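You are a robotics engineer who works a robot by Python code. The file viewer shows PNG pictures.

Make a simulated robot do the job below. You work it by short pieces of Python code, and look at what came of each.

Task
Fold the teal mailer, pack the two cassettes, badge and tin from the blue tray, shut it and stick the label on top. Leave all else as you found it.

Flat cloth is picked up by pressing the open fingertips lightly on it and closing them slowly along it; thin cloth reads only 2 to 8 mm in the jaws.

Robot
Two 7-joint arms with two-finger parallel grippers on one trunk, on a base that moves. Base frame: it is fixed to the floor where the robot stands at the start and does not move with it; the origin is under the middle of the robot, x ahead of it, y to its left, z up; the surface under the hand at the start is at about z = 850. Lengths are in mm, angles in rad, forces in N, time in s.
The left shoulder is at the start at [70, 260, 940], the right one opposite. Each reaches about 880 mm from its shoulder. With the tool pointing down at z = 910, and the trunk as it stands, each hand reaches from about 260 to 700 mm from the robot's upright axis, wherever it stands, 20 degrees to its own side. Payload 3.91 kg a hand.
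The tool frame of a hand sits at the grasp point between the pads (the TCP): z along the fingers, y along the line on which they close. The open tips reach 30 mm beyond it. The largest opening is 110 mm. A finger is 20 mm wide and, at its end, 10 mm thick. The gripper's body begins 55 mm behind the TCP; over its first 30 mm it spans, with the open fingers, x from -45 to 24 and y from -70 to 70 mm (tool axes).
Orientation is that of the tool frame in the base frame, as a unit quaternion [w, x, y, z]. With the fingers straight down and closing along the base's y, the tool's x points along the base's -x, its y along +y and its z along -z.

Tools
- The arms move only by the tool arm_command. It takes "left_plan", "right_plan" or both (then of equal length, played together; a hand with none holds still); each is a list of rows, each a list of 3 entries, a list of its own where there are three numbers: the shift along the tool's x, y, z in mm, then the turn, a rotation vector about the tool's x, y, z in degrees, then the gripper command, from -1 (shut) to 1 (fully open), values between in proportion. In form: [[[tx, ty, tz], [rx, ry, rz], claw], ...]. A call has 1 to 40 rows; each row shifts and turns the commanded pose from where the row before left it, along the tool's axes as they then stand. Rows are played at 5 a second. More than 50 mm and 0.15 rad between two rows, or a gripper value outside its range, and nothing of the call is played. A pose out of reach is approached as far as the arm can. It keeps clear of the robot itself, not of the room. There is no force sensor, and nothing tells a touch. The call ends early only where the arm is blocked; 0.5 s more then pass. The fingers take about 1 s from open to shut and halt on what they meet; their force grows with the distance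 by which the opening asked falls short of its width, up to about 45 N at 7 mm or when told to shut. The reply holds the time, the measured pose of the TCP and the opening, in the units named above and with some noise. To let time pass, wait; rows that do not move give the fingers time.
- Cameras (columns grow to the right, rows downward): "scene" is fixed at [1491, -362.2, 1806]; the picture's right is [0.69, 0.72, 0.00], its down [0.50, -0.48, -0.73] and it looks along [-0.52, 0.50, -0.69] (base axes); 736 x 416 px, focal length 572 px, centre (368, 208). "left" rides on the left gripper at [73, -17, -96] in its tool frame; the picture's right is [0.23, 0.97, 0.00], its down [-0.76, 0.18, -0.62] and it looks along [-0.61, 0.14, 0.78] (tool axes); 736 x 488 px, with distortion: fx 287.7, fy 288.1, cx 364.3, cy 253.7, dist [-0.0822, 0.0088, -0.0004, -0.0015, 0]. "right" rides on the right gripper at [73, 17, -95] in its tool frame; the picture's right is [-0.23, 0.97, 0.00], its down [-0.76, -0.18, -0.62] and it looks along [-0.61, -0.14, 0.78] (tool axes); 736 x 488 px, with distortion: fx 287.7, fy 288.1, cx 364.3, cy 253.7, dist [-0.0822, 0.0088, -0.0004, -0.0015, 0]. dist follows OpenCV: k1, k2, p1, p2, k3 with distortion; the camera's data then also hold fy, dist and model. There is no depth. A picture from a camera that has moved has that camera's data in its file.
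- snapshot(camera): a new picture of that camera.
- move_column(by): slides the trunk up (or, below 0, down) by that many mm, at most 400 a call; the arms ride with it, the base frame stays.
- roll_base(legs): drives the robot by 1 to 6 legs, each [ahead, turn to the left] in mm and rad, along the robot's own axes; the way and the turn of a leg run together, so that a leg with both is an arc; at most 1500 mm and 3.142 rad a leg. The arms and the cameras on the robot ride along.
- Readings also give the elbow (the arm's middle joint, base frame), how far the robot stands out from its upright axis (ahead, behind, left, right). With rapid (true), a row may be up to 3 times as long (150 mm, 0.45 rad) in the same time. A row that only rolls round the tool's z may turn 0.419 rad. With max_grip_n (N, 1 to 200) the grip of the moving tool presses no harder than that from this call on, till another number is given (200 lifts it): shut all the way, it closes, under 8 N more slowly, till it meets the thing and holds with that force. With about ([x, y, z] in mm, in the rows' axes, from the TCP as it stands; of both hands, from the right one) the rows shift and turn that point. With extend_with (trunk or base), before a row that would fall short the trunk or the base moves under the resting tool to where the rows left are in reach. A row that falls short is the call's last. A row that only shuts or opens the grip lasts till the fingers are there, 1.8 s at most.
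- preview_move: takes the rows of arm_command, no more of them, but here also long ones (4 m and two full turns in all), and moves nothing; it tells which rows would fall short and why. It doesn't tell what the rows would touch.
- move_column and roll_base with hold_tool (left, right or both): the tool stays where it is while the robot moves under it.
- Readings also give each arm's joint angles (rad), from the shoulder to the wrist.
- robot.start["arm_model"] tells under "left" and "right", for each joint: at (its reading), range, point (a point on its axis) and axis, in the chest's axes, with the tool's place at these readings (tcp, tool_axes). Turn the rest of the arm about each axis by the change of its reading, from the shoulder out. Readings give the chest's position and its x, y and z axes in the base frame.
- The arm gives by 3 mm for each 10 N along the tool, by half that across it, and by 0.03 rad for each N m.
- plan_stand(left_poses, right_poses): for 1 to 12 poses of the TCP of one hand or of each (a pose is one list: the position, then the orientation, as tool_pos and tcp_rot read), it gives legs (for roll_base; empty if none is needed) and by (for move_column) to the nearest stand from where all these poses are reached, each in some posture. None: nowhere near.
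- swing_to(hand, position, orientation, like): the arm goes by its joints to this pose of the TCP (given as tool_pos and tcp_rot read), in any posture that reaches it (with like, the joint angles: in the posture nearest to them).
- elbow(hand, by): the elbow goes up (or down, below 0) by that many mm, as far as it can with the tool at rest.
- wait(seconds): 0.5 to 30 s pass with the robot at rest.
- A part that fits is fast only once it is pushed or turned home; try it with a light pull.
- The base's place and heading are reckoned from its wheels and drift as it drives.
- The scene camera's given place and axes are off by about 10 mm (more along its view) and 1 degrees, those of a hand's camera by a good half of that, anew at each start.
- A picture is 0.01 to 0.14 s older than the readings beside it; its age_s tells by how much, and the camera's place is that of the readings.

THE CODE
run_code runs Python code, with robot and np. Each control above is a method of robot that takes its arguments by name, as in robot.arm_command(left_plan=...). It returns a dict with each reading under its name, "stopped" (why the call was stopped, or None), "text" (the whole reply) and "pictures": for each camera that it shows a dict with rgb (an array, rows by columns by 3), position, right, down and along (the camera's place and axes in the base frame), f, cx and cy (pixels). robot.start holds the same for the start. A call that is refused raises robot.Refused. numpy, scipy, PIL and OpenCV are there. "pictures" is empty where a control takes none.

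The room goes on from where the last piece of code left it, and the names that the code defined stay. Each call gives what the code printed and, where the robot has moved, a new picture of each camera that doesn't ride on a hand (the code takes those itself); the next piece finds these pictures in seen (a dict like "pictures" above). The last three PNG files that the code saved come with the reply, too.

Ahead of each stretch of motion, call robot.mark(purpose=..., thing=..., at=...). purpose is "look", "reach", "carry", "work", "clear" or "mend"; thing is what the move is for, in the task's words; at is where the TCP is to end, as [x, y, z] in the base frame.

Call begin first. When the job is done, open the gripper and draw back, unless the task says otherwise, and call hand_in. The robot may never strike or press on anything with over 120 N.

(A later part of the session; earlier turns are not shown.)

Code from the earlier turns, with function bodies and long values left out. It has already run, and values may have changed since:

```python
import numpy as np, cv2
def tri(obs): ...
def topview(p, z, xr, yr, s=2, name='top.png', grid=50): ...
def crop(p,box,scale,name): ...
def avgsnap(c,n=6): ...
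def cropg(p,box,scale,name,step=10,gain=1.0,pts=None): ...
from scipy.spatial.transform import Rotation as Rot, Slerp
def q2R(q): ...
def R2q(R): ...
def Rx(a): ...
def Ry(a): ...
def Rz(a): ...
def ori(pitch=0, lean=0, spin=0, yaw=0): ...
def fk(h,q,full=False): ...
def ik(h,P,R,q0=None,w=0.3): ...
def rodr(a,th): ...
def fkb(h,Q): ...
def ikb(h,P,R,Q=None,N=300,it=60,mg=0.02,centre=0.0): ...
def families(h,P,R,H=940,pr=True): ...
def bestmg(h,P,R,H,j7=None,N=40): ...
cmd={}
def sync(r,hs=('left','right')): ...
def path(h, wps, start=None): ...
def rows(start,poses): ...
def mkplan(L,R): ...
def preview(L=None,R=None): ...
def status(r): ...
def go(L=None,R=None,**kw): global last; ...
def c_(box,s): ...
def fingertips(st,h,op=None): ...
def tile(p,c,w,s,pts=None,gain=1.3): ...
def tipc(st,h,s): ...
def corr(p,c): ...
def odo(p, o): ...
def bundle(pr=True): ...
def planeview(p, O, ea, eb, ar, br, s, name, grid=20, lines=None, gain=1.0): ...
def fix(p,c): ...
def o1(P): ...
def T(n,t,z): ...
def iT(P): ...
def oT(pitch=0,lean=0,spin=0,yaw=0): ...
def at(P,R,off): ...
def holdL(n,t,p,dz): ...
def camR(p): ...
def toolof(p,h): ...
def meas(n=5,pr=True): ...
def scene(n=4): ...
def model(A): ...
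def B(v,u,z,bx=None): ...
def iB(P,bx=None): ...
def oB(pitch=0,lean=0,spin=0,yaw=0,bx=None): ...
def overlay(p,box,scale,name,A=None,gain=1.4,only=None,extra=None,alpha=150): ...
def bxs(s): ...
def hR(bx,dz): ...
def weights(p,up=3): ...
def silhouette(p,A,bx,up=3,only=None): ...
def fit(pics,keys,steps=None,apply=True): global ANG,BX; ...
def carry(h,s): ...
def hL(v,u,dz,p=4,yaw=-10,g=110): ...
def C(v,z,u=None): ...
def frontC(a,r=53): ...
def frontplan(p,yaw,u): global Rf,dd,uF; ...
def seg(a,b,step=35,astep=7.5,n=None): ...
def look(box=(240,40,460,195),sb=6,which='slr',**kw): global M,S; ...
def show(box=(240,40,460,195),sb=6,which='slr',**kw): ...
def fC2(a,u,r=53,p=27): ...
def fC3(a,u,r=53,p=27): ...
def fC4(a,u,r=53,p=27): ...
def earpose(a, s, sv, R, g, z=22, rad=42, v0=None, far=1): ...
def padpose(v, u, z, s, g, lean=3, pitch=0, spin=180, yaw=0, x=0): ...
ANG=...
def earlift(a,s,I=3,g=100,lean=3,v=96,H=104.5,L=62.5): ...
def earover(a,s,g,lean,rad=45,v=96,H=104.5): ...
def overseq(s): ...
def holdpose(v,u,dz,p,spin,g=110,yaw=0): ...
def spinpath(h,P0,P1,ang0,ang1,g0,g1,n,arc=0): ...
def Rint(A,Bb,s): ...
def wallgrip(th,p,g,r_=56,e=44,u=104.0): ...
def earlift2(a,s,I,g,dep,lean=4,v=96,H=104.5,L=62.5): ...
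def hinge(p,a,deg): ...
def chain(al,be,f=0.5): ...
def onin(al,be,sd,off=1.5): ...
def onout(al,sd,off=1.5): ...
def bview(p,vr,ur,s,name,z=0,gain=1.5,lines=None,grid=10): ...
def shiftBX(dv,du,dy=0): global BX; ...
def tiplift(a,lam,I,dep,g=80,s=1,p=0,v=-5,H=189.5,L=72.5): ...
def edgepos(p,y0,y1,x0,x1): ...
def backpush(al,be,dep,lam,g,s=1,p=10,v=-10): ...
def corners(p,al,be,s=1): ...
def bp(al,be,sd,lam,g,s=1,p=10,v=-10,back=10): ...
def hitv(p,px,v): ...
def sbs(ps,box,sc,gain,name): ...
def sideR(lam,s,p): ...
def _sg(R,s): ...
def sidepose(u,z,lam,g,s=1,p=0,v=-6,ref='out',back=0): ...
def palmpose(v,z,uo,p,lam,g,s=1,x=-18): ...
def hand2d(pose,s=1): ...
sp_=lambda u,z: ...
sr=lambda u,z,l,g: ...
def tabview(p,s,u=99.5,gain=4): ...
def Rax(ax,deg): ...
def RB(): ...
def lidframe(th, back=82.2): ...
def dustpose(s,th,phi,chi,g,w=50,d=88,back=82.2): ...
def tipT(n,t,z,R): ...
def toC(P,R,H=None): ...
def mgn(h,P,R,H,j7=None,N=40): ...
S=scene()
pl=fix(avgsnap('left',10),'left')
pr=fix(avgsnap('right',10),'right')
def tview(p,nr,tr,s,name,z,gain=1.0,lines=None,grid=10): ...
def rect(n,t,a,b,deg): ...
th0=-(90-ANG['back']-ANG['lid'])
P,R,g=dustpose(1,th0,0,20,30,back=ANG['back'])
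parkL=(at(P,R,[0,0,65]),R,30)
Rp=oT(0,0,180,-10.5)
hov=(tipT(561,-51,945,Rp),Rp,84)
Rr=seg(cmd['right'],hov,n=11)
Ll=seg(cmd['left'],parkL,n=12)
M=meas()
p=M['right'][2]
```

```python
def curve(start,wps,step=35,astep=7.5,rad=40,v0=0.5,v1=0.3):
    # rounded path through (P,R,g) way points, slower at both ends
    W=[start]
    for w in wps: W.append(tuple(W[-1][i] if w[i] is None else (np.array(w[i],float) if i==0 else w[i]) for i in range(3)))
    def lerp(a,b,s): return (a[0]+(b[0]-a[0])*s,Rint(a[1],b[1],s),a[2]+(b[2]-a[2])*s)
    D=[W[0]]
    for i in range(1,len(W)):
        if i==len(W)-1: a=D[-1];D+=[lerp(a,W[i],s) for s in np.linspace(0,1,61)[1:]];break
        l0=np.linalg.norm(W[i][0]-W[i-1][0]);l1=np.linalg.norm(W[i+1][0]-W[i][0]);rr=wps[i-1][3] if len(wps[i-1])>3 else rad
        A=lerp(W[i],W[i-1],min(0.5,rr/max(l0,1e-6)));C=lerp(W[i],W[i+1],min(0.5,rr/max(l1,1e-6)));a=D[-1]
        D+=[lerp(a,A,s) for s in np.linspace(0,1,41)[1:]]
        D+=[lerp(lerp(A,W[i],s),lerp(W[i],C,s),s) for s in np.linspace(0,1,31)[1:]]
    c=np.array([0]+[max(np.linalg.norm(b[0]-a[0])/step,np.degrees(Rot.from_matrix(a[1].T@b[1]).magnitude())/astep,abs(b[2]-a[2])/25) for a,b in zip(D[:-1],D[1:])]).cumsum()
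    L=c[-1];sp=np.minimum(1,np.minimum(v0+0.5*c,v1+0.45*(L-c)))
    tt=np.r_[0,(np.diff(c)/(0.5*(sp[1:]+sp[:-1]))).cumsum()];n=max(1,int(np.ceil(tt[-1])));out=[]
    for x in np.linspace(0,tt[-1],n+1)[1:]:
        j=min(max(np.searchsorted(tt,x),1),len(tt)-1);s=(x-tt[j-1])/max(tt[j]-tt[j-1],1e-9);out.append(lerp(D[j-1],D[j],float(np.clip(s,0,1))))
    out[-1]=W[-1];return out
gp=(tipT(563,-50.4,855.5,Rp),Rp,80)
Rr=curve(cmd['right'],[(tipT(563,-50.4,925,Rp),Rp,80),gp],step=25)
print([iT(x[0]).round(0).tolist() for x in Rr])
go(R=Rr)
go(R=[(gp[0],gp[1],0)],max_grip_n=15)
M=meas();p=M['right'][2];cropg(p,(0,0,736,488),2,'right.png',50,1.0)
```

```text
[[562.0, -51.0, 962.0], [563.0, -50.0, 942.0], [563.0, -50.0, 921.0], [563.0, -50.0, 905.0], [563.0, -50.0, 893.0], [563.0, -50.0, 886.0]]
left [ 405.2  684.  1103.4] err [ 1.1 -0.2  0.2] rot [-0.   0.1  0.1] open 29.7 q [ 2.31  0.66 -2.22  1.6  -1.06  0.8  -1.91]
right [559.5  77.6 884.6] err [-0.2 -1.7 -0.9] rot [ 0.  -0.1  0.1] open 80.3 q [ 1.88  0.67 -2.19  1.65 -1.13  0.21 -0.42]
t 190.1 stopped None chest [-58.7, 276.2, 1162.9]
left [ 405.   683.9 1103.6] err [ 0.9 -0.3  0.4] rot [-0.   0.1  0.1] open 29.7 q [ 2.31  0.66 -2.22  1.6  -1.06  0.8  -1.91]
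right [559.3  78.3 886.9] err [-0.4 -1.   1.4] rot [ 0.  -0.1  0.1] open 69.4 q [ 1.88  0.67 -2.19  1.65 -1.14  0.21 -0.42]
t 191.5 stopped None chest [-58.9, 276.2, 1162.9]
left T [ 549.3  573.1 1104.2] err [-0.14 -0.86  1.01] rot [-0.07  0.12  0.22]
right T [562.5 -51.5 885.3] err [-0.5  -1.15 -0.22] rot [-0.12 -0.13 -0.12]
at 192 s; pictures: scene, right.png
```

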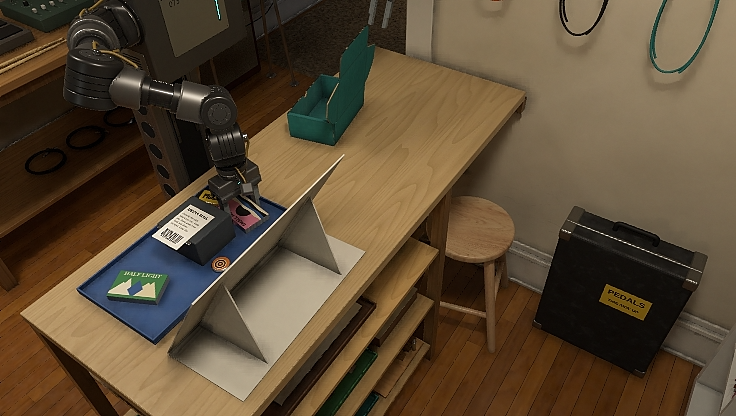

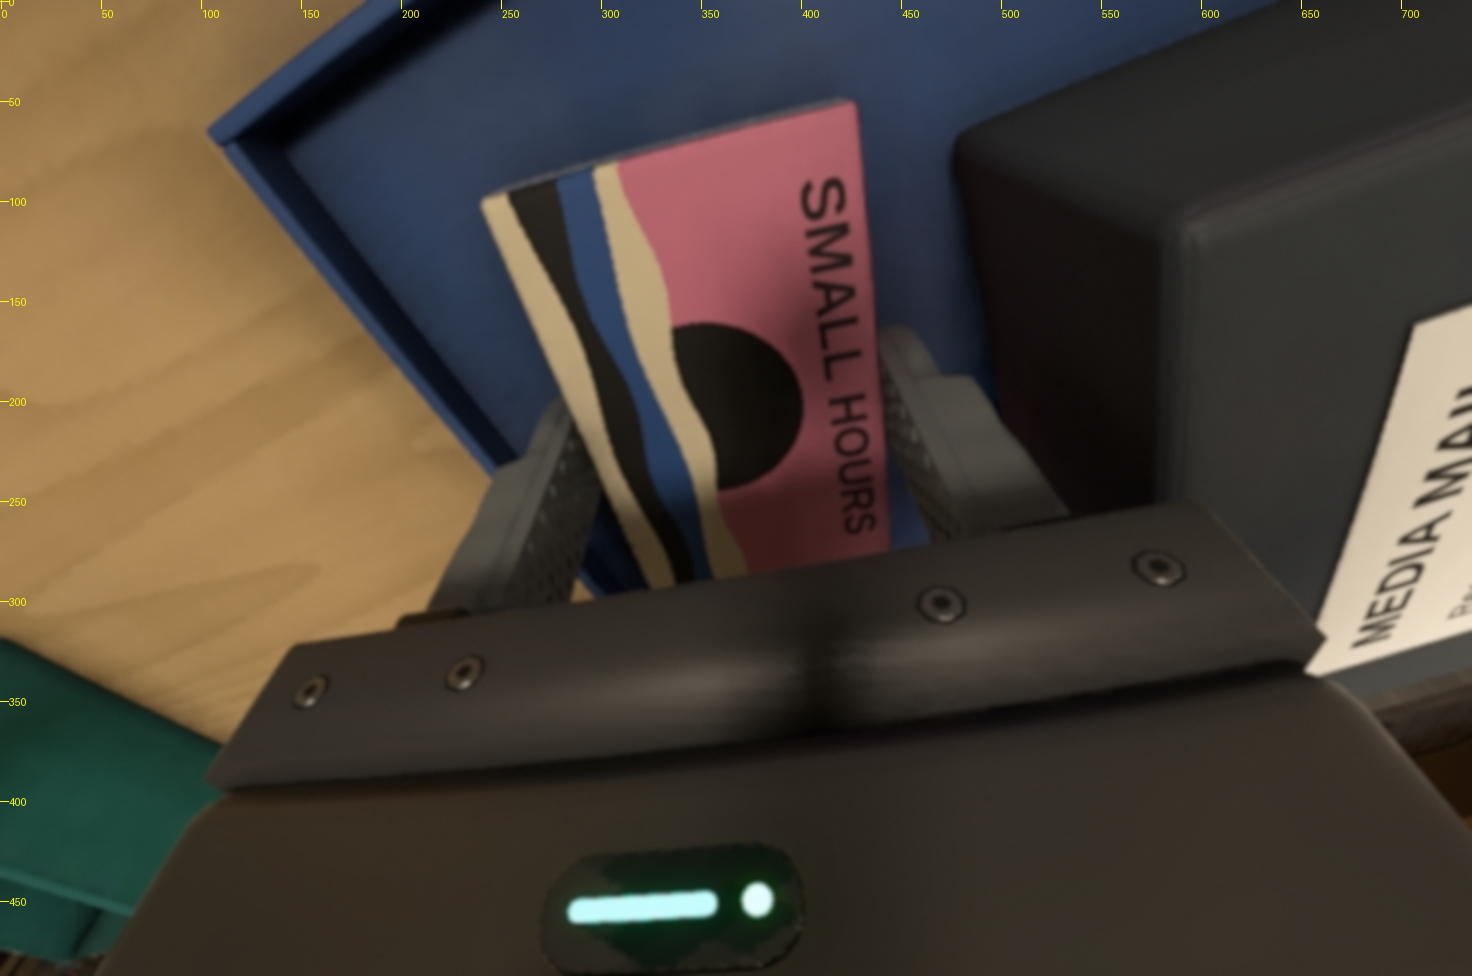

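```python
def tipB(v,u,z,R): return at(B(v,u,z),R,[0,0,30])
Rb=oB(0,0,90)
print(np.degrees(Rot.from_matrix(Rp.T@Rb).as_rotvec()))
Rr=curve(cmd['right'],[(tipT(563,-50.4,965,Rp),Rp,0,50),(tipB(-12,-200,112,Rb),Rint(Rp,Rb,0.85),0,80),(tipB(-3,2,112,Rb),Rb,0,25),(tipB(-3,2,80,Rb),Rb,0)],step=40)
for x in Rr: print(iB(x[0]+x[1]@[0,0,30]).round(0),round(np.degrees(Rot.from_matrix(x[1].T@Rb).magnitude())))
preview(R=Rr);
```

```text
[ 0.         0.        67.4213721]
[ -24. -434.   27.] 67
[ -24. -434.   64.] 67
[ -24. -421.  100.] 64
[ -22. -391.  111.] 57
[ -20. -362.  112.] 50
[ -19. -332.  112.] 42
[ -17. -302.  112.] 35
[ -16. -272.  112.] 28
[ -14. -239.  112.] 21
[ -12. -200.  112.] 14
[ -10. -161.  112.] 9
[  -9. -122.  112.] 6
[ -7. -84. 112.] 4
[ -5. -45. 112.] 2
[ -4. -11. 111.] 1
[-3.  2. 95.] 0
[-3.  2. 80.] 0
every row is in reach
at 192 s; pictures: scene
```

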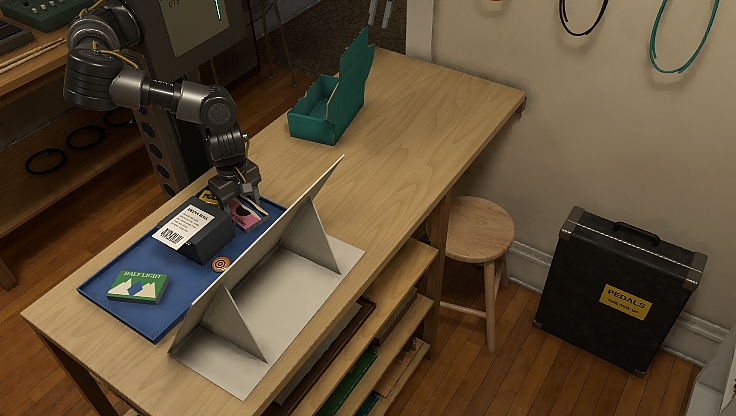

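```python
robot.mark(purpose="carry",thing="pink cassette",at=list(map(float,tipB(-3,2,2.3,Rb))))
go(R=Rr)
M=meas();S=scene();show()
```

```text
left [ 405.   684.2 1103.4] err [0.9 0.  0.2] rot [-0.1  0.1  0.1] open 29.7 q [ 2.31  0.66 -2.22  1.6  -1.06  0.81 -1.91]
right [393.7 482.6 965.5] err [ 0.8 -0.   2. ] rot [-0.3 -0.1  0.2] open 69.4 q [ 1.97 -0.26 -1.93  1.36 -1.19  0.47  1.45]
t 196.2 stopped None chest [-58.9, 277.9, 1161.2]
left T [ 549.5  573.5 1104. ] err [ 0.02 -0.53  0.81] rot [-0.08  0.13  0.22]
right T [493.9 380.  966.2] err [ 1.32 -0.34  2.68] rot [-0.4   0.03  0.19]
at 196 s; pictures: scene, c1.png, left.png, right.png
```

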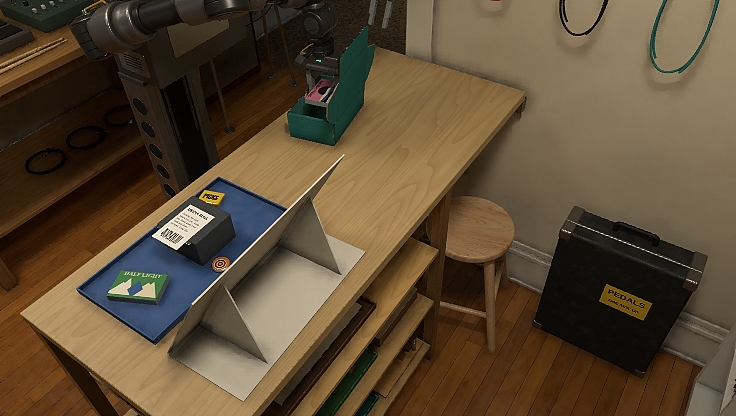

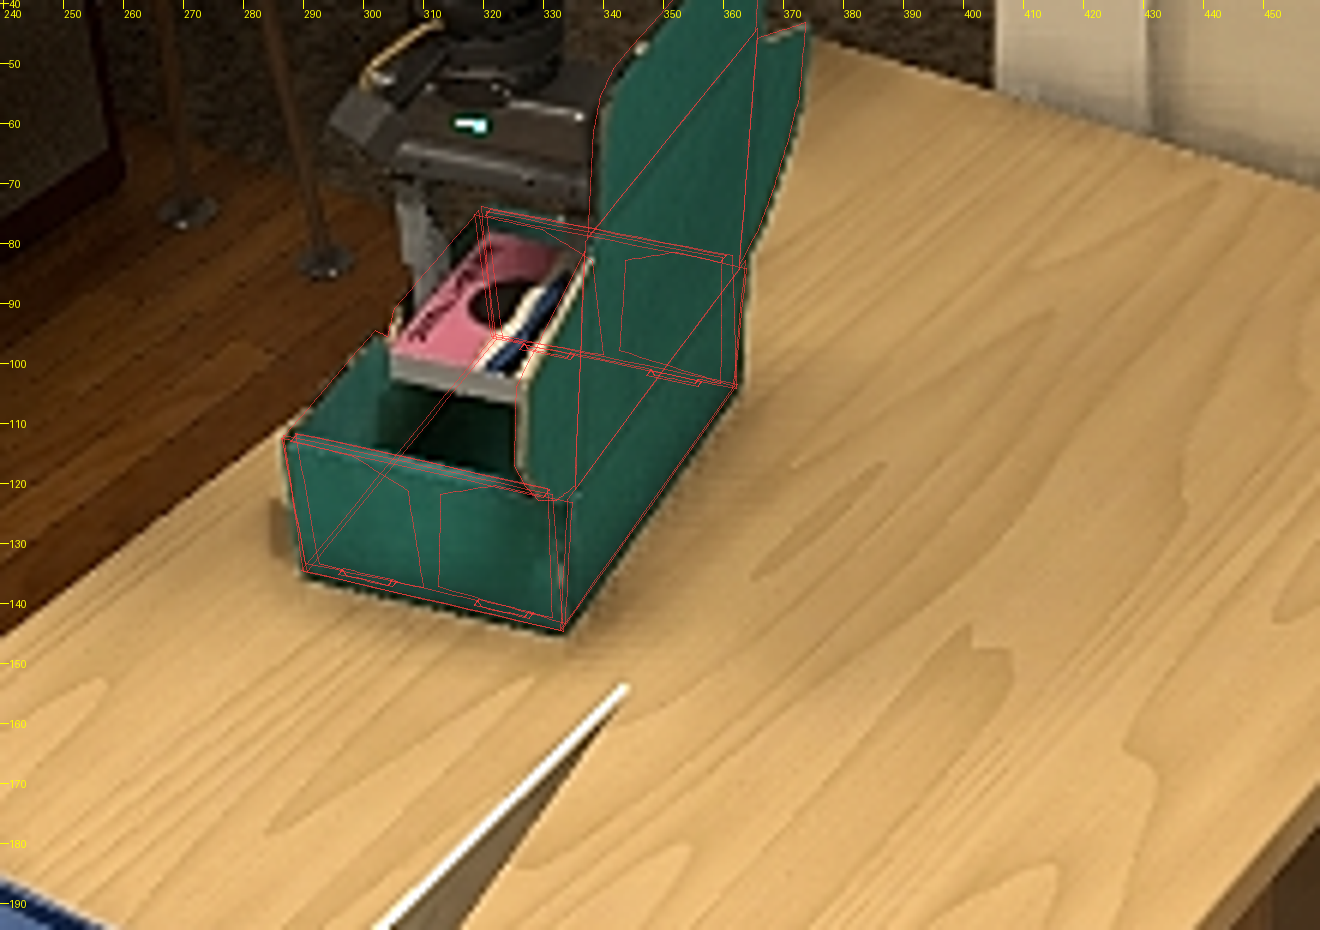

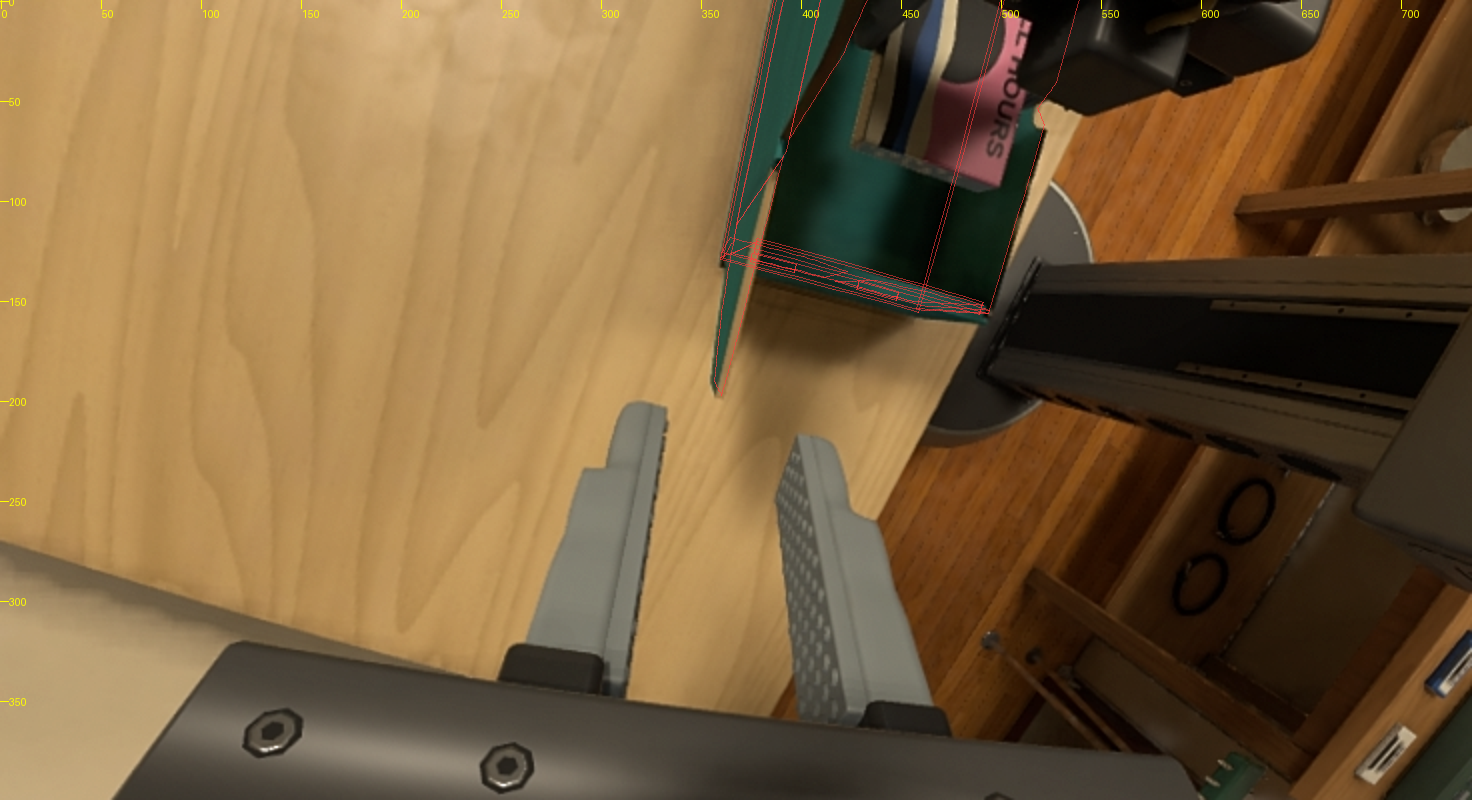

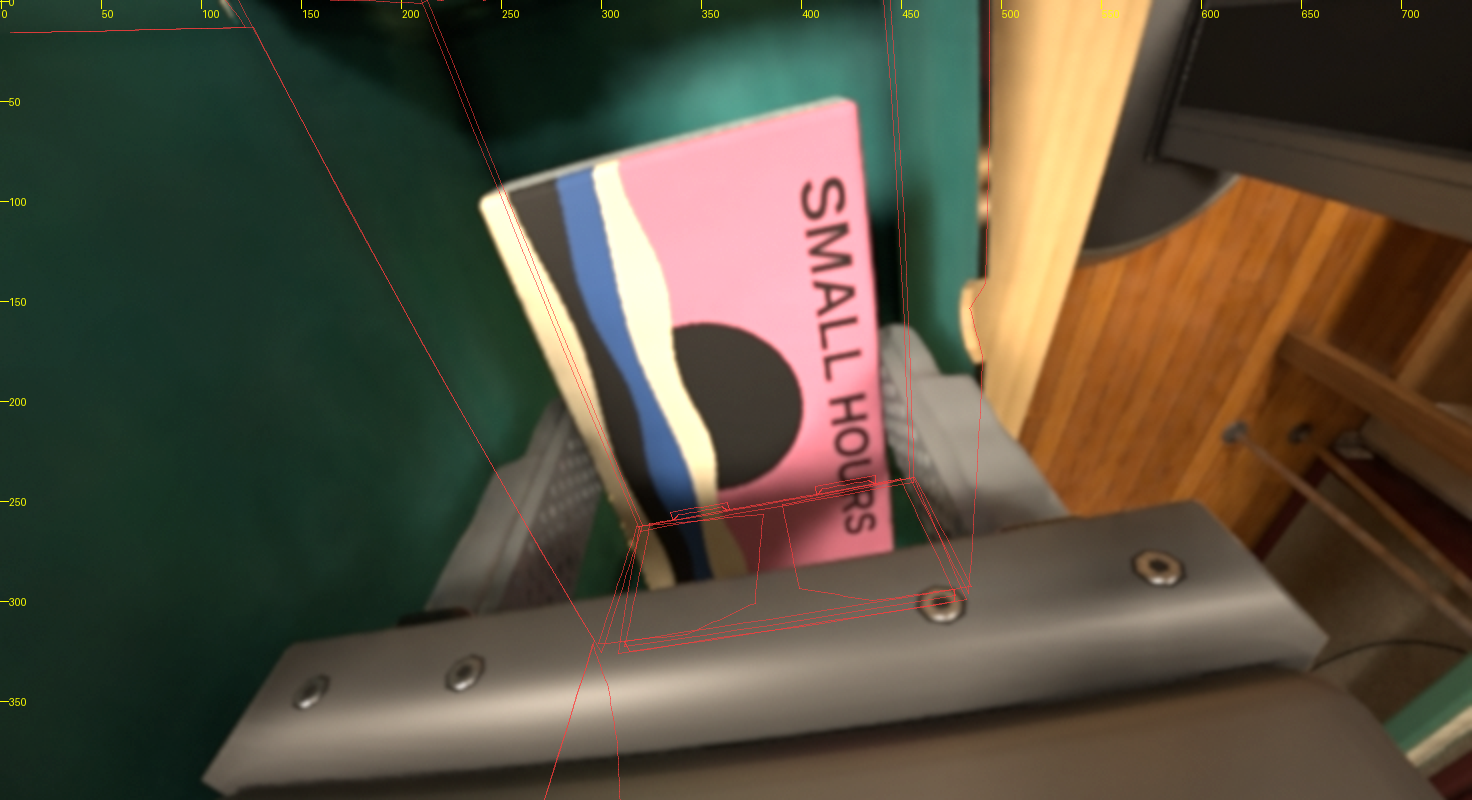

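```python
Rr=curve(cmd['right'],[(tipB(-3,2,1.5,Rb),Rb,0)],step=22)
go(R=Rr)
M=meas(pr=True);print(iB(M['right'][0]))
```

```text
left [ 405.1  684.2 1103.4] err [1.  0.  0.2] rot [-0.1  0.1  0.1] open 29.7 q [ 2.31  0.66 -2.22  1.6  -1.06  0.81 -1.91]
right [393.9 481.6 885.9] err [ 1.  -1.   0.9] rot [-0.4  0.1  0.2] open 69.4 q [ 1.81 -0.28 -2.    1.34 -1.14  0.34  1.45]
t 197.8 stopped None chest [-58.8, 278.1, 1161.3]
left T [ 549.6  573.4 1104. ] err [ 0.13 -0.55  0.81] rot [-0.08  0.13  0.22]
right T [493.2 378.2 885.6] err [ 0.63 -2.16  0.58] rot [-0.39  0.16  0.15]
[-2.83153039 -0.24049458 32.08297224]
at 198 s; pictures: scene
```

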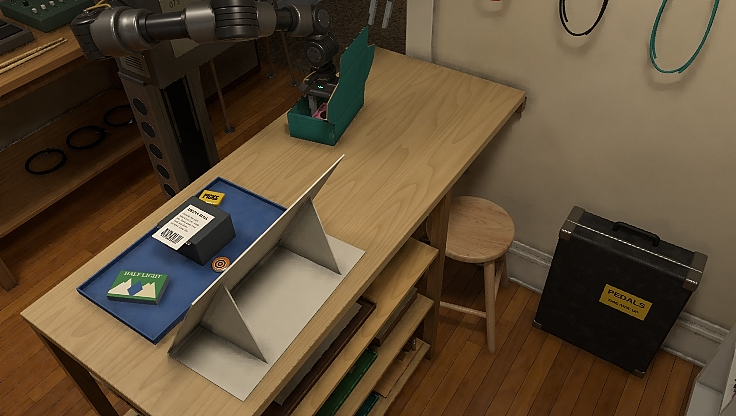

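```python
P0=cmd['right'][0]
robot.mark(purpose="clear",thing="pink cassette",at=list(map(float,tipB(-3,2,100,Rb))))
go(R=[(P0,Rb,79)],max_grip_n=200)
Rg=oT(0,0,180,25.4)
Rr=curve(cmd['right'],[(tipB(-3,2,118,Rb),Rb,79,35),(tipB(-15,-170,120,Rb),Rint(Rb,Rg,0.12),80,80),(tipT(533.6,-340.5,975,Rg),Rg,84,35),(tipT(533.6,-340.5,925,Rg),Rg,84)],step=45)
for x in Rr: print(iB(x[0]+x[1]@[0,0,30]).round(0),iT(x[0]+x[1]@[0,0,30]).round(0),round(np.degrees(Rot.from_matrix(x[1].T@Rb).magnitude())))
preview(R=Rr);
```

```text
left [ 404.9  684.2 1103.4] err [0.8 0.  0.2] rot [-0.1  0.1  0.1] open 29.7 q [ 2.31  0.66 -2.22  1.6  -1.06  0.81 -1.91]
right [394.1 481.9 885.7] err [ 1.2 -0.7  0.7] rot [-0.4  0.1 -0.2] open 79.2 q [ 1.81 -0.28 -2.    1.34 -1.14  0.34  1.45]
t 198.3 stopped None chest [-58.9, 278.0, 1161.3]
[-3.  2. 30.] [493. 380. 884.] 0
[-3.  2. 73.] [493. 380. 926.] 0
[ -4. -11. 113.] [494. 367. 967.] 1
[ -7. -55. 119.] [501. 324. 972.] 4
[-10. -99. 119.] [507. 280. 973.] 7
[ -14. -143.  120.] [512. 236. 973.] 11
[ -20. -187.  120.] [516. 192. 973.] 16
[ -26. -231.  120.] [519. 147. 974.] 23
[ -34. -275.  120.] [520. 103. 974.] 30
[ -42. -319.  120.] [521.  59. 974.] 37
[ -50. -362.  121.] [523.  14. 974.] 45
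[ -58. -406.  121.] [524. -30. 974.] 52
[ -66. -450.  121.] [526. -75. 974.] 59
[ -74. -493.  121.] [ 527. -119.  974.] 67
[ -82. -537.  121.] [ 528. -163.  975.] 74
[ -90. -581.  121.] [ 530. -208.  975.] 81
[ -98. -625.  121.] [ 531. -252.  975.] 89
[-106. -668.  121.] [ 532. -297.  975.] 96
[-113. -706.  113.] [ 533. -334.  966.] 102
[-114. -711.   88.] [ 534. -340.  942.] 103
[-114. -711.   72.] [ 534. -340.  925.] 103
every row is in reach
at 198 s; pictures: scene
```

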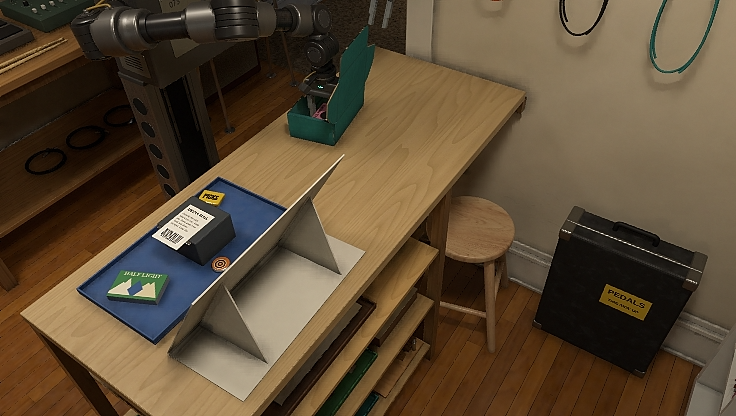

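```python
robot.mark(purpose="reach",thing="green cassette",at=list(map(float,tipT(533.6,-340.5,855.5,Rg))))
go(R=Rr)
M=meas();p=M['right'][2];pG=p;S=scene()
tview(p,(430,660),(-430,-200),4,'c1.png',870.5,lines=[rect(533.6,-340.5,109,69,25.4)])
cropg(p,(0,0,736,488),2,'right.png',50,1.0)
show(which='l')
```

```text
left [ 405.1  683.8 1103.5] err [ 1.  -0.4  0.3] rot [0.  0.2 0.3] open 29.7 q [ 2.31  0.66 -2.22  1.6  -1.06  0.8  -1.91]
right [ 596.7 -211.7  957.9] err [-0.5 -1.9  2.9] rot [-0.1  0.3 -0.2] open 83.6 q [ 2.1   0.93 -2.51  1.08 -1.28  0.5  -1.92]
t 203.3 stopped None chest [-57.7, 278.2, 1162.3]
left T [ 549.5  573.  1104.1] err [ 0.02 -1.    0.92] rot [-0.07  0.13  0.22]
right T [ 533.1 -343.3  957.5] err [-0.54 -2.78  2.5 ] rot [-0.11  0.29 -0.07]
at 203 s; pictures: scene, c1.png, right.png, left.png
```

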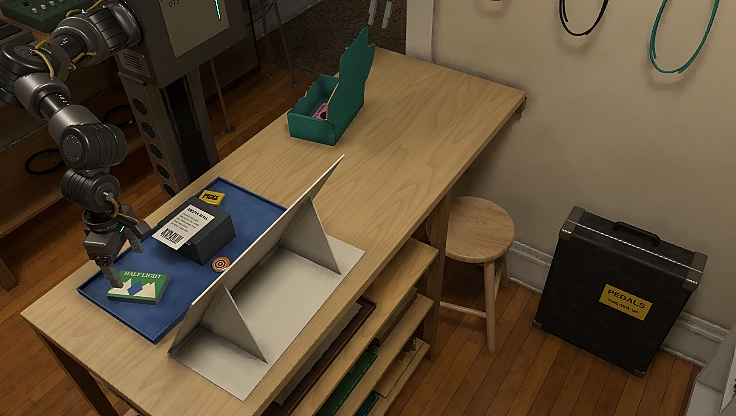

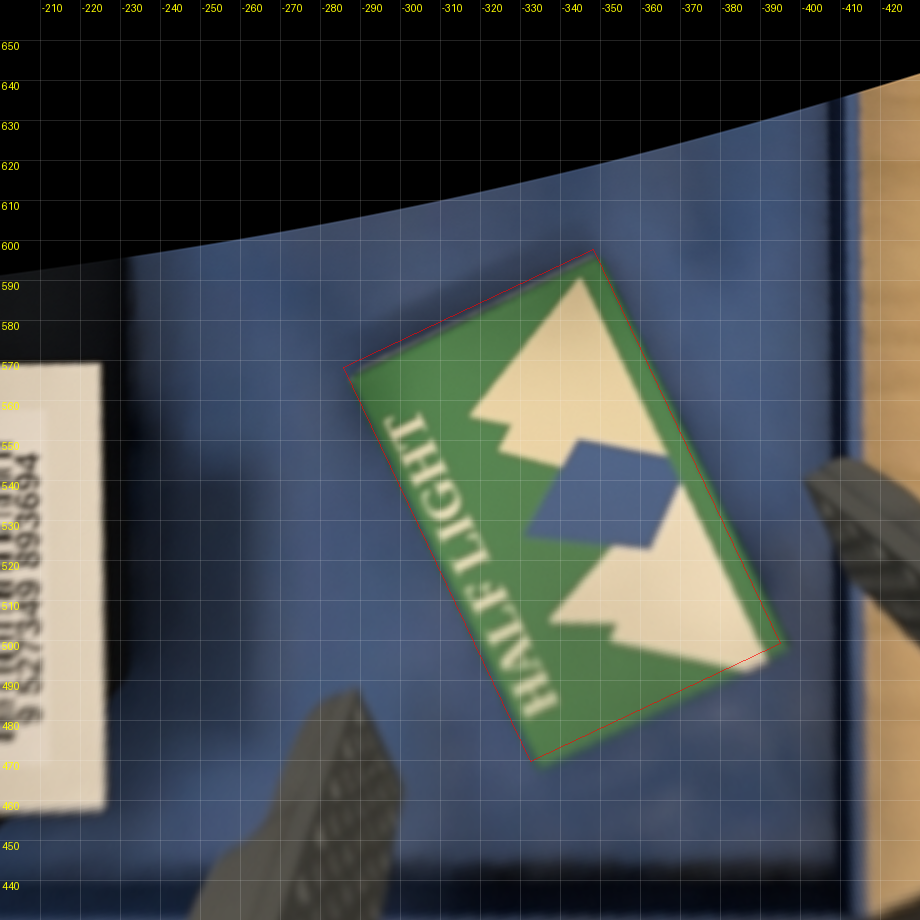

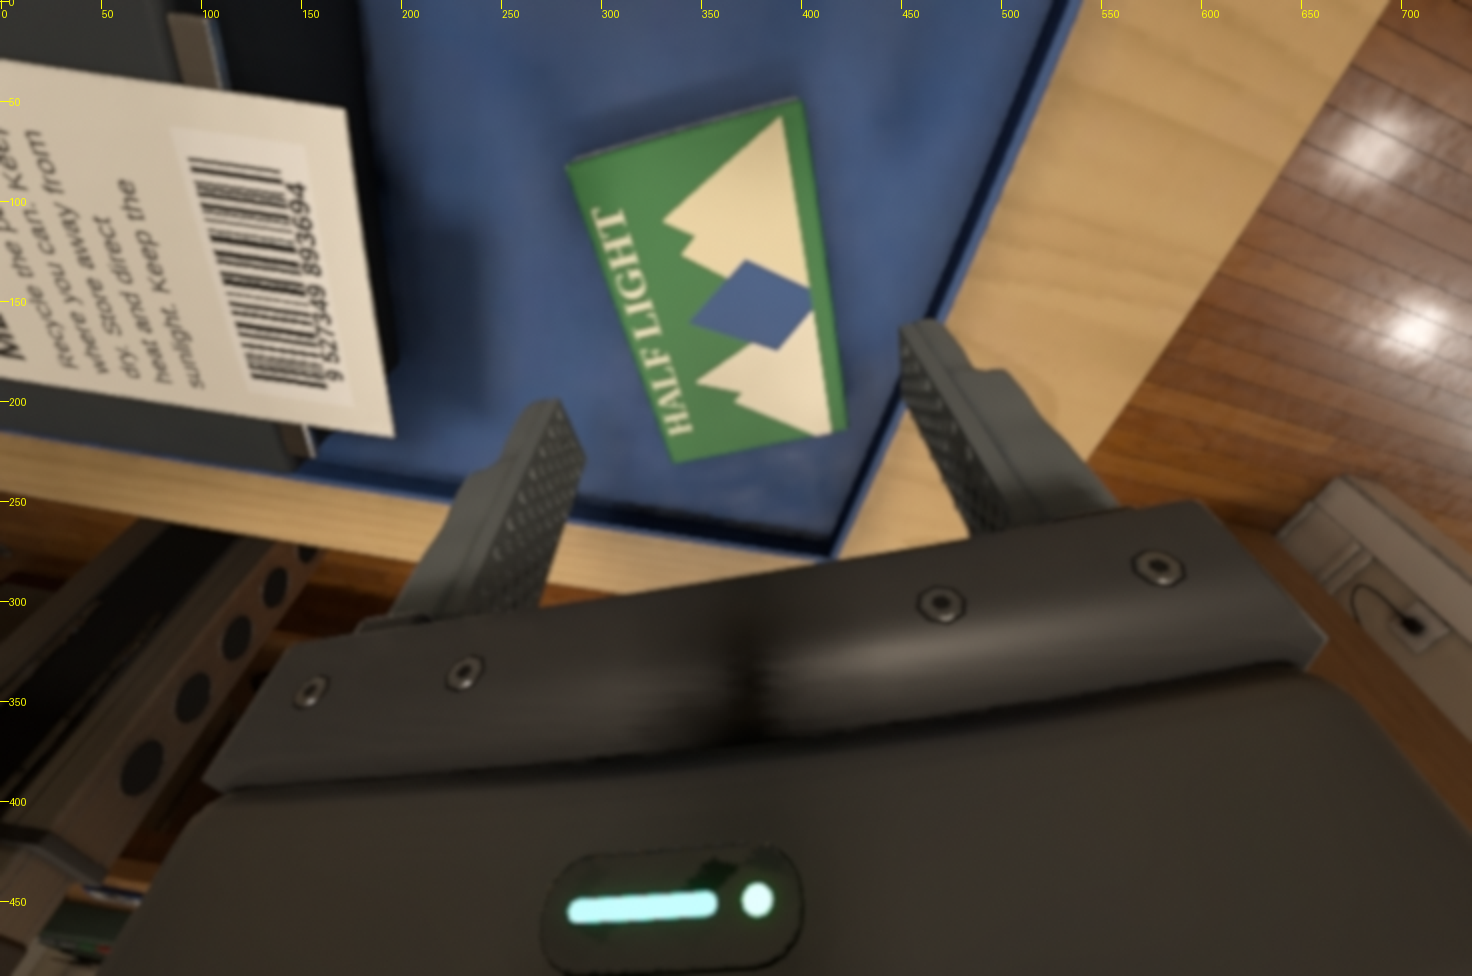

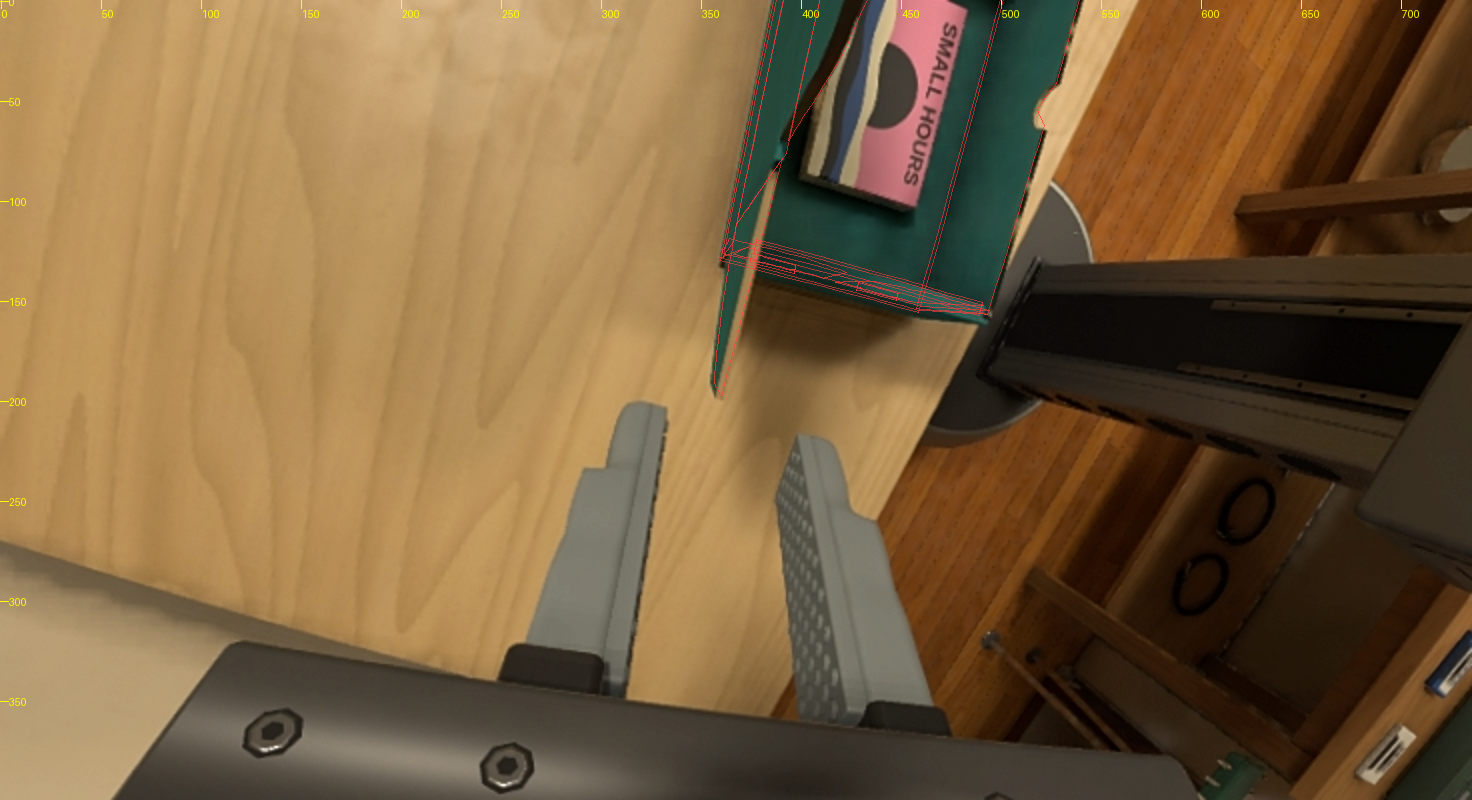

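```python
gp=(tipT(532,-339.8,855.5,Rg),Rg,82)
go(R=curve(cmd['right'],[gp],step=25))
r=go(R=[(gp[0],gp[1],0)],max_grip_n=15)
M=meas();zg=M['right'][0][2]-30-853.5;print('tips over floor',zg)
if 66<r['right_opening']<72:
    Rr=curve(cmd['right'],[(tipT(532,-339.8,975,Rg),Rg,0,25),(tipB(-15,-170,120,Rb),Rint(Rb,Rg,0.12),0,80),(tipB(-3,2,118,Rb),Rb,0,35),(tipB(-3,2,zg+17,Rb),Rb,0)],step=42,v1=0.2)
    for x in Rr: print(iB(x[0]+x[1]@[0,0,30]).round(0),iT(x[0]+x[1]@[0,0,30]).round(0),round(np.degrees(Rot.from_matrix(x[1].T@Rb).magnitude())))
    pv=preview(R=Rr)
    if 'every row is in reach' in pv['text']:
        robot.mark(purpose="carry",thing="green cassette",at=list(map(float,Rr[-1][0])))
        go(R=Rr)
        M=meas();print(iB(M['right'][0]));S=scene();show()
```

```text
left [ 405.   683.9 1103.5] err [ 0.9 -0.3  0.3] rot [0.  0.2 0.3] open 29.7 q [ 2.31  0.66 -2.22  1.6  -1.06  0.8  -1.91]
right [ 594.6 -212.3  887.7] err [-0.9 -2.8  2.2] rot [-0.2 -0.2 -0. ] open 82.5 q [ 1.9   1.   -2.34  1.09 -1.21  0.38 -1.9 ]
t 205.0 stopped None chest [-57.8, 278.3, 1162.1]
left [ 404.8  683.9 1103.7] err [ 0.7 -0.3  0.5] rot [0.  0.2 0.3] open 29.7 q [ 2.31  0.66 -2.22  1.6  -1.06  0.8  -1.91]
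right [ 595.2 -211.6  888. ] err [-0.3 -2.1  2.5] rot [-0.2 -0.2 -0. ] open 69.8 q [ 1.9   0.99 -2.34  1.08 -1.21  0.38 -1.91]
t 206.4 stopped None chest [-58.0, 278.3, 1162.1]
left T [ 549.2  573.2 1104.3] err [-0.31 -0.82  1.1 ] rot [-0.07  0.11  0.22]
right T [ 531.5 -342.3  887.5] err [-0.55 -2.5   2.01] rot [-0.14 -0.1  -0.15]
tips over floor 4.008622759701893
[-115. -710.   29.] [ 532. -340.  883.] 103
[-115. -710.   70.] [ 532. -340.  923.] 103
[-115. -707.  111.] [ 532. -337.  965.] 103
[-108. -669.  121.] [ 531. -298.  975.] 96
[-100. -628.  121.] [ 530. -256.  975.] 89
[ -92. -587.  121.] [ 529. -214.  975.] 83
[ -85. -546.  121.] [ 527. -172.  975.] 76
[ -77. -504.  121.] [ 526. -130.  974.] 69
[ -69. -463.  121.] [525. -88. 974.] 62
[ -62. -422.  121.] [524. -46. 974.] 55
[ -54. -380.  121.] [523.  -4. 974.] 48
[ -46. -339.  120.] [522.  38. 974.] 41
[ -39. -298.  120.] [520.  80. 974.] 34
[ -31. -257.  120.] [519. 122. 974.] 27
[ -24. -215.  120.] [518. 164. 974.] 20
[ -18. -174.  120.] [515. 205. 973.] 15
[ -13. -132.  120.] [511. 247. 973.] 10
[ -9. -90. 119.] [506. 289. 973.] 7
[ -7. -48. 119.] [500. 330. 972.] 4
[ -4.  -8. 111.] [494. 370. 964.] 1
[-3.  2. 74.] [493. 380. 928.] 0
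[-3.  2. 48.] [493. 380. 902.] 0
[-3.  2. 32.] [493. 380. 885.] 0
[-3.  2. 21.] [493. 380. 875.] 0
every row is in reach
left [ 404.8  684.1 1103.5] err [ 0.7 -0.1  0.3] rot [-0.  0.  0.] open 29.7 q [ 2.31  0.66 -2.22  1.6  -1.07  0.81 -1.91]
right [392.8 480.7 906.9] err [-0.1 -1.9  2.4] rot [-0.2 -0.3 -0.1] open 69.7 q [ 1.84 -0.27 -1.96  1.37 -1.17  0.35  1.46]
t 211.8 stopped None chest [-59.1, 277.7, 1157.9]
left T [ 549.3  573.4 1104.1] err [-0.17 -0.57  0.91] rot [-0.08  0.12  0.21]
right T [490.1 378.1 905.3] err [-2.52 -2.23  0.76] rot [-0.25 -0.08 -0.18]
[-5.92765047  0.34599187 51.76578793]
at 212 s; pictures: scene, c1.png, left.png, right.png
```

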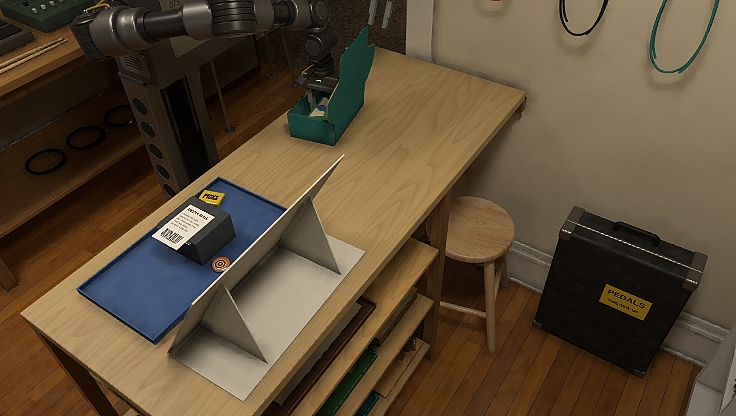

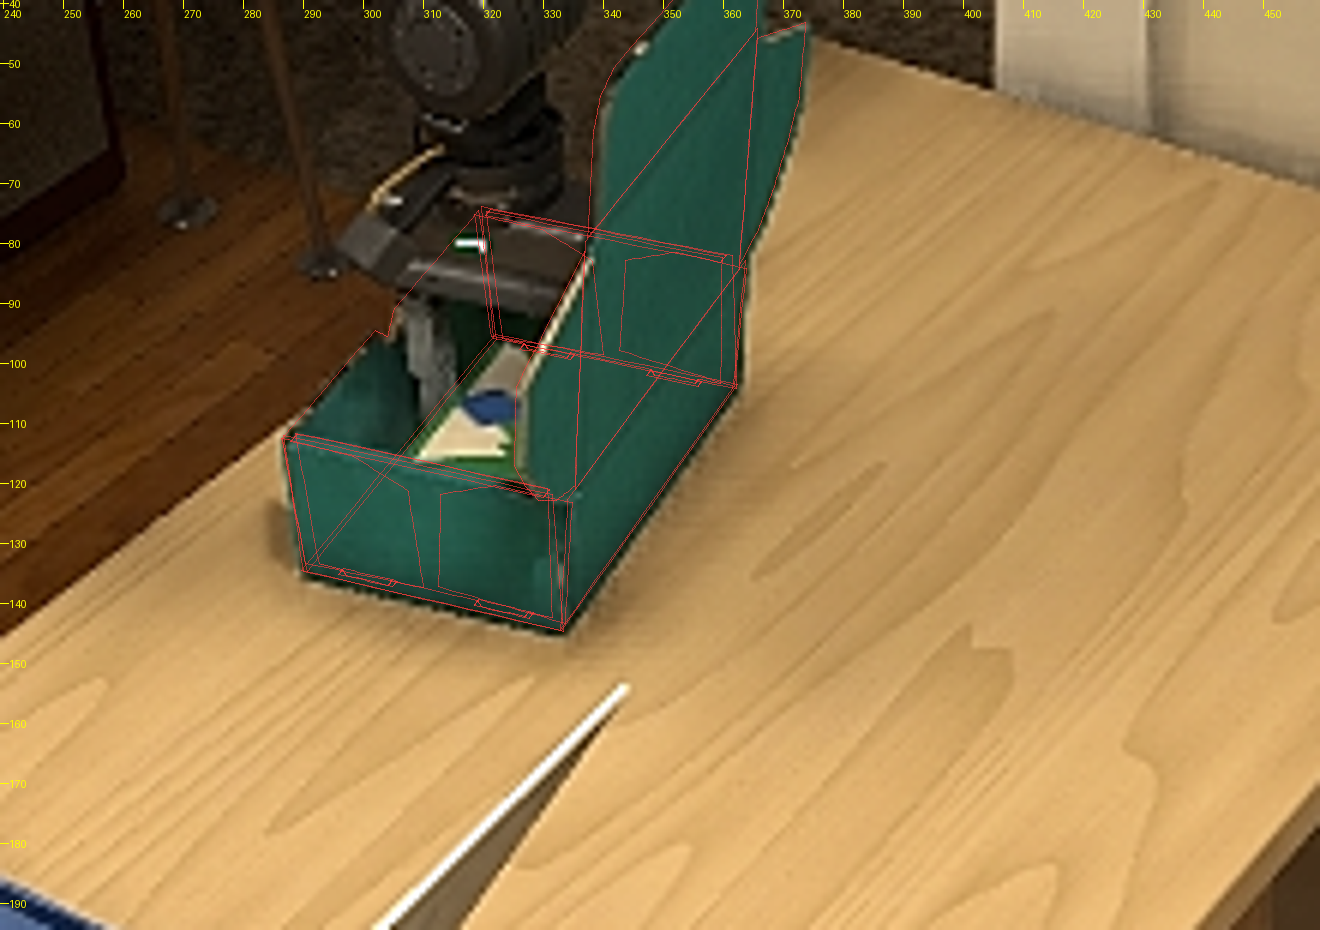

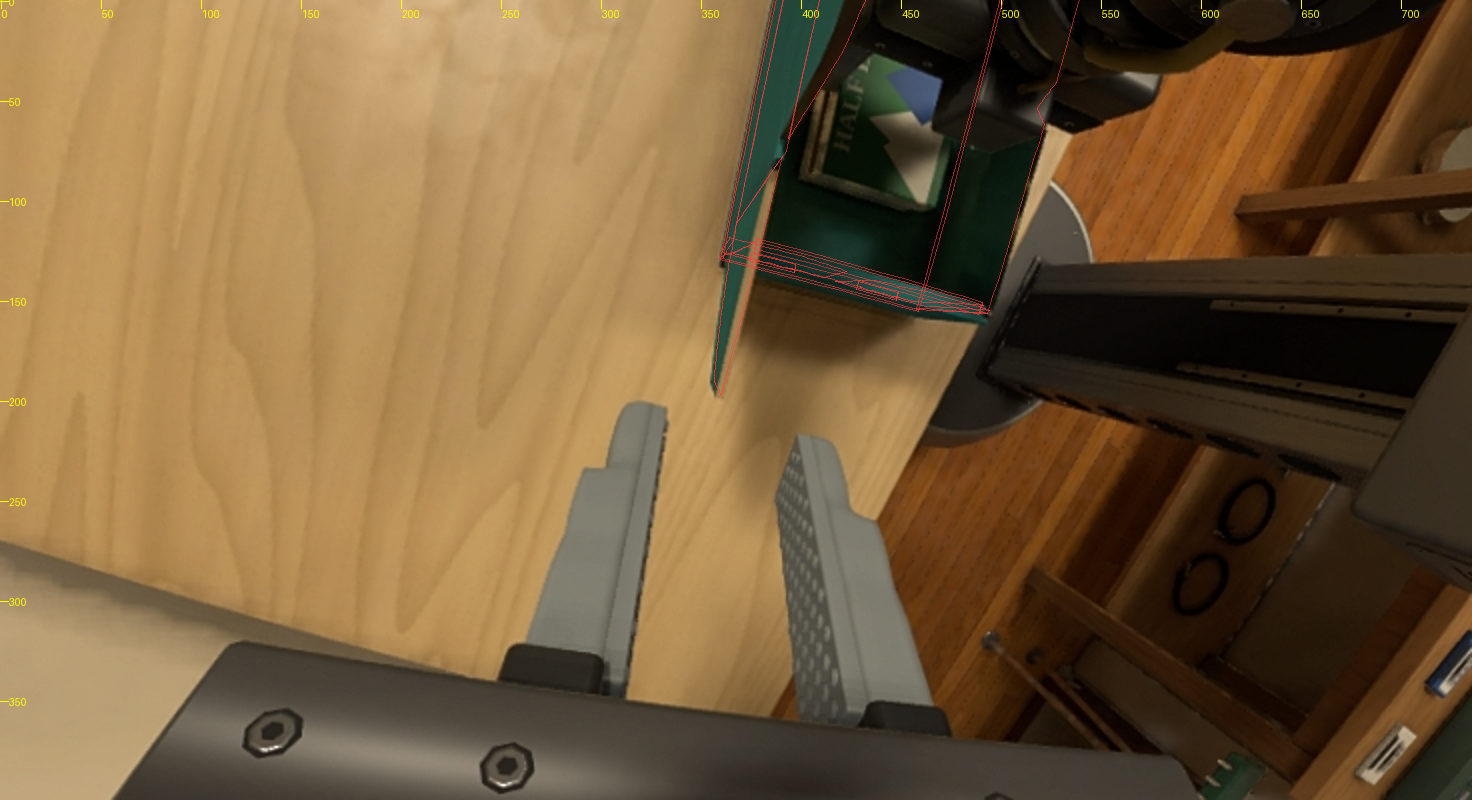

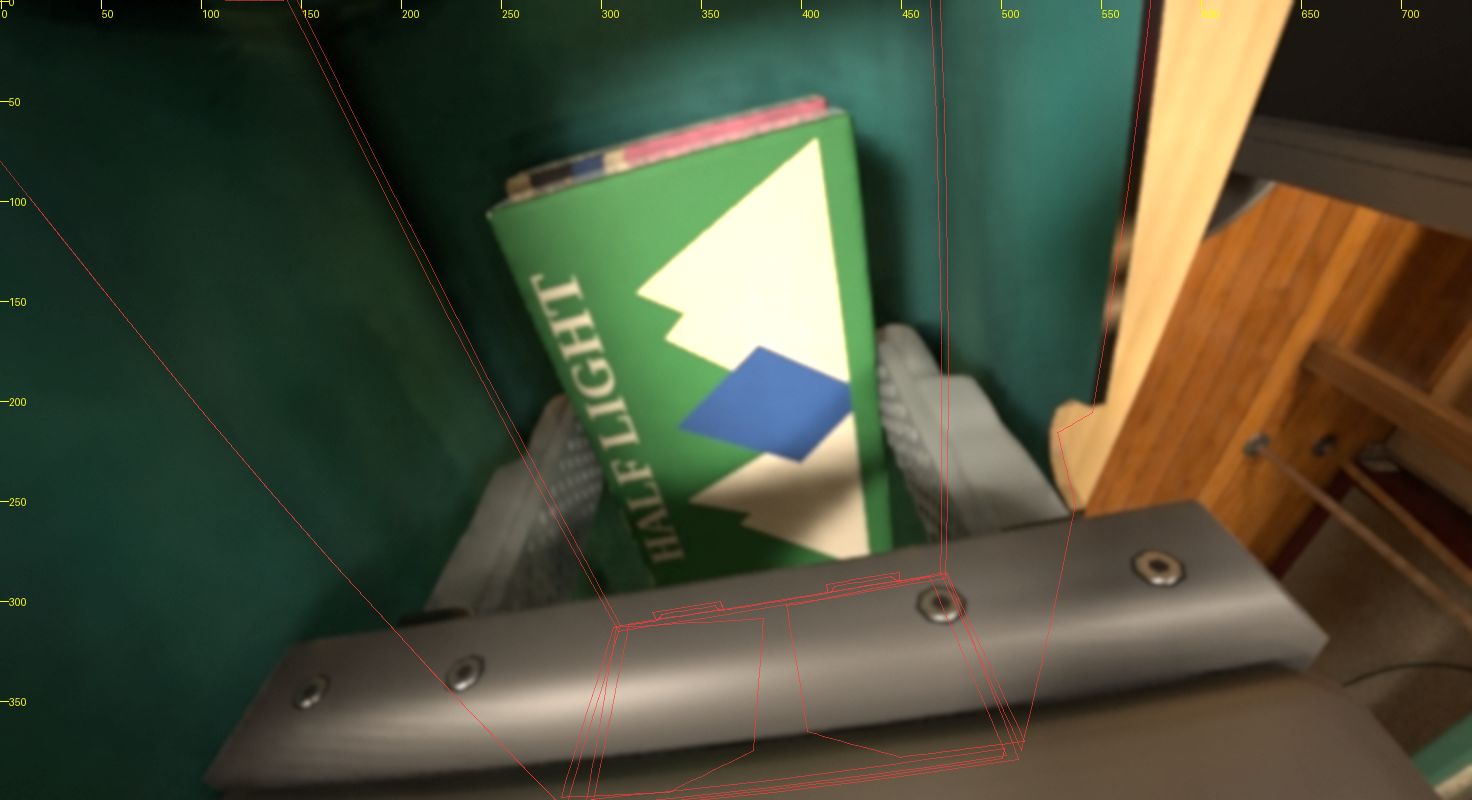

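```python
S=scene(8)
cropg(S,(150,140,370,400),5,'c1.png',10,1.0)
tview(S,(580,680),(-250,-150),9,'c2.png',860,lines=[[(631+21*np.cos(a),-197+21*np.sin(a)) for a in np.linspace(0,6.3,30)]])
```

```text
at 212 s; pictures: c1.png, c2.png
```

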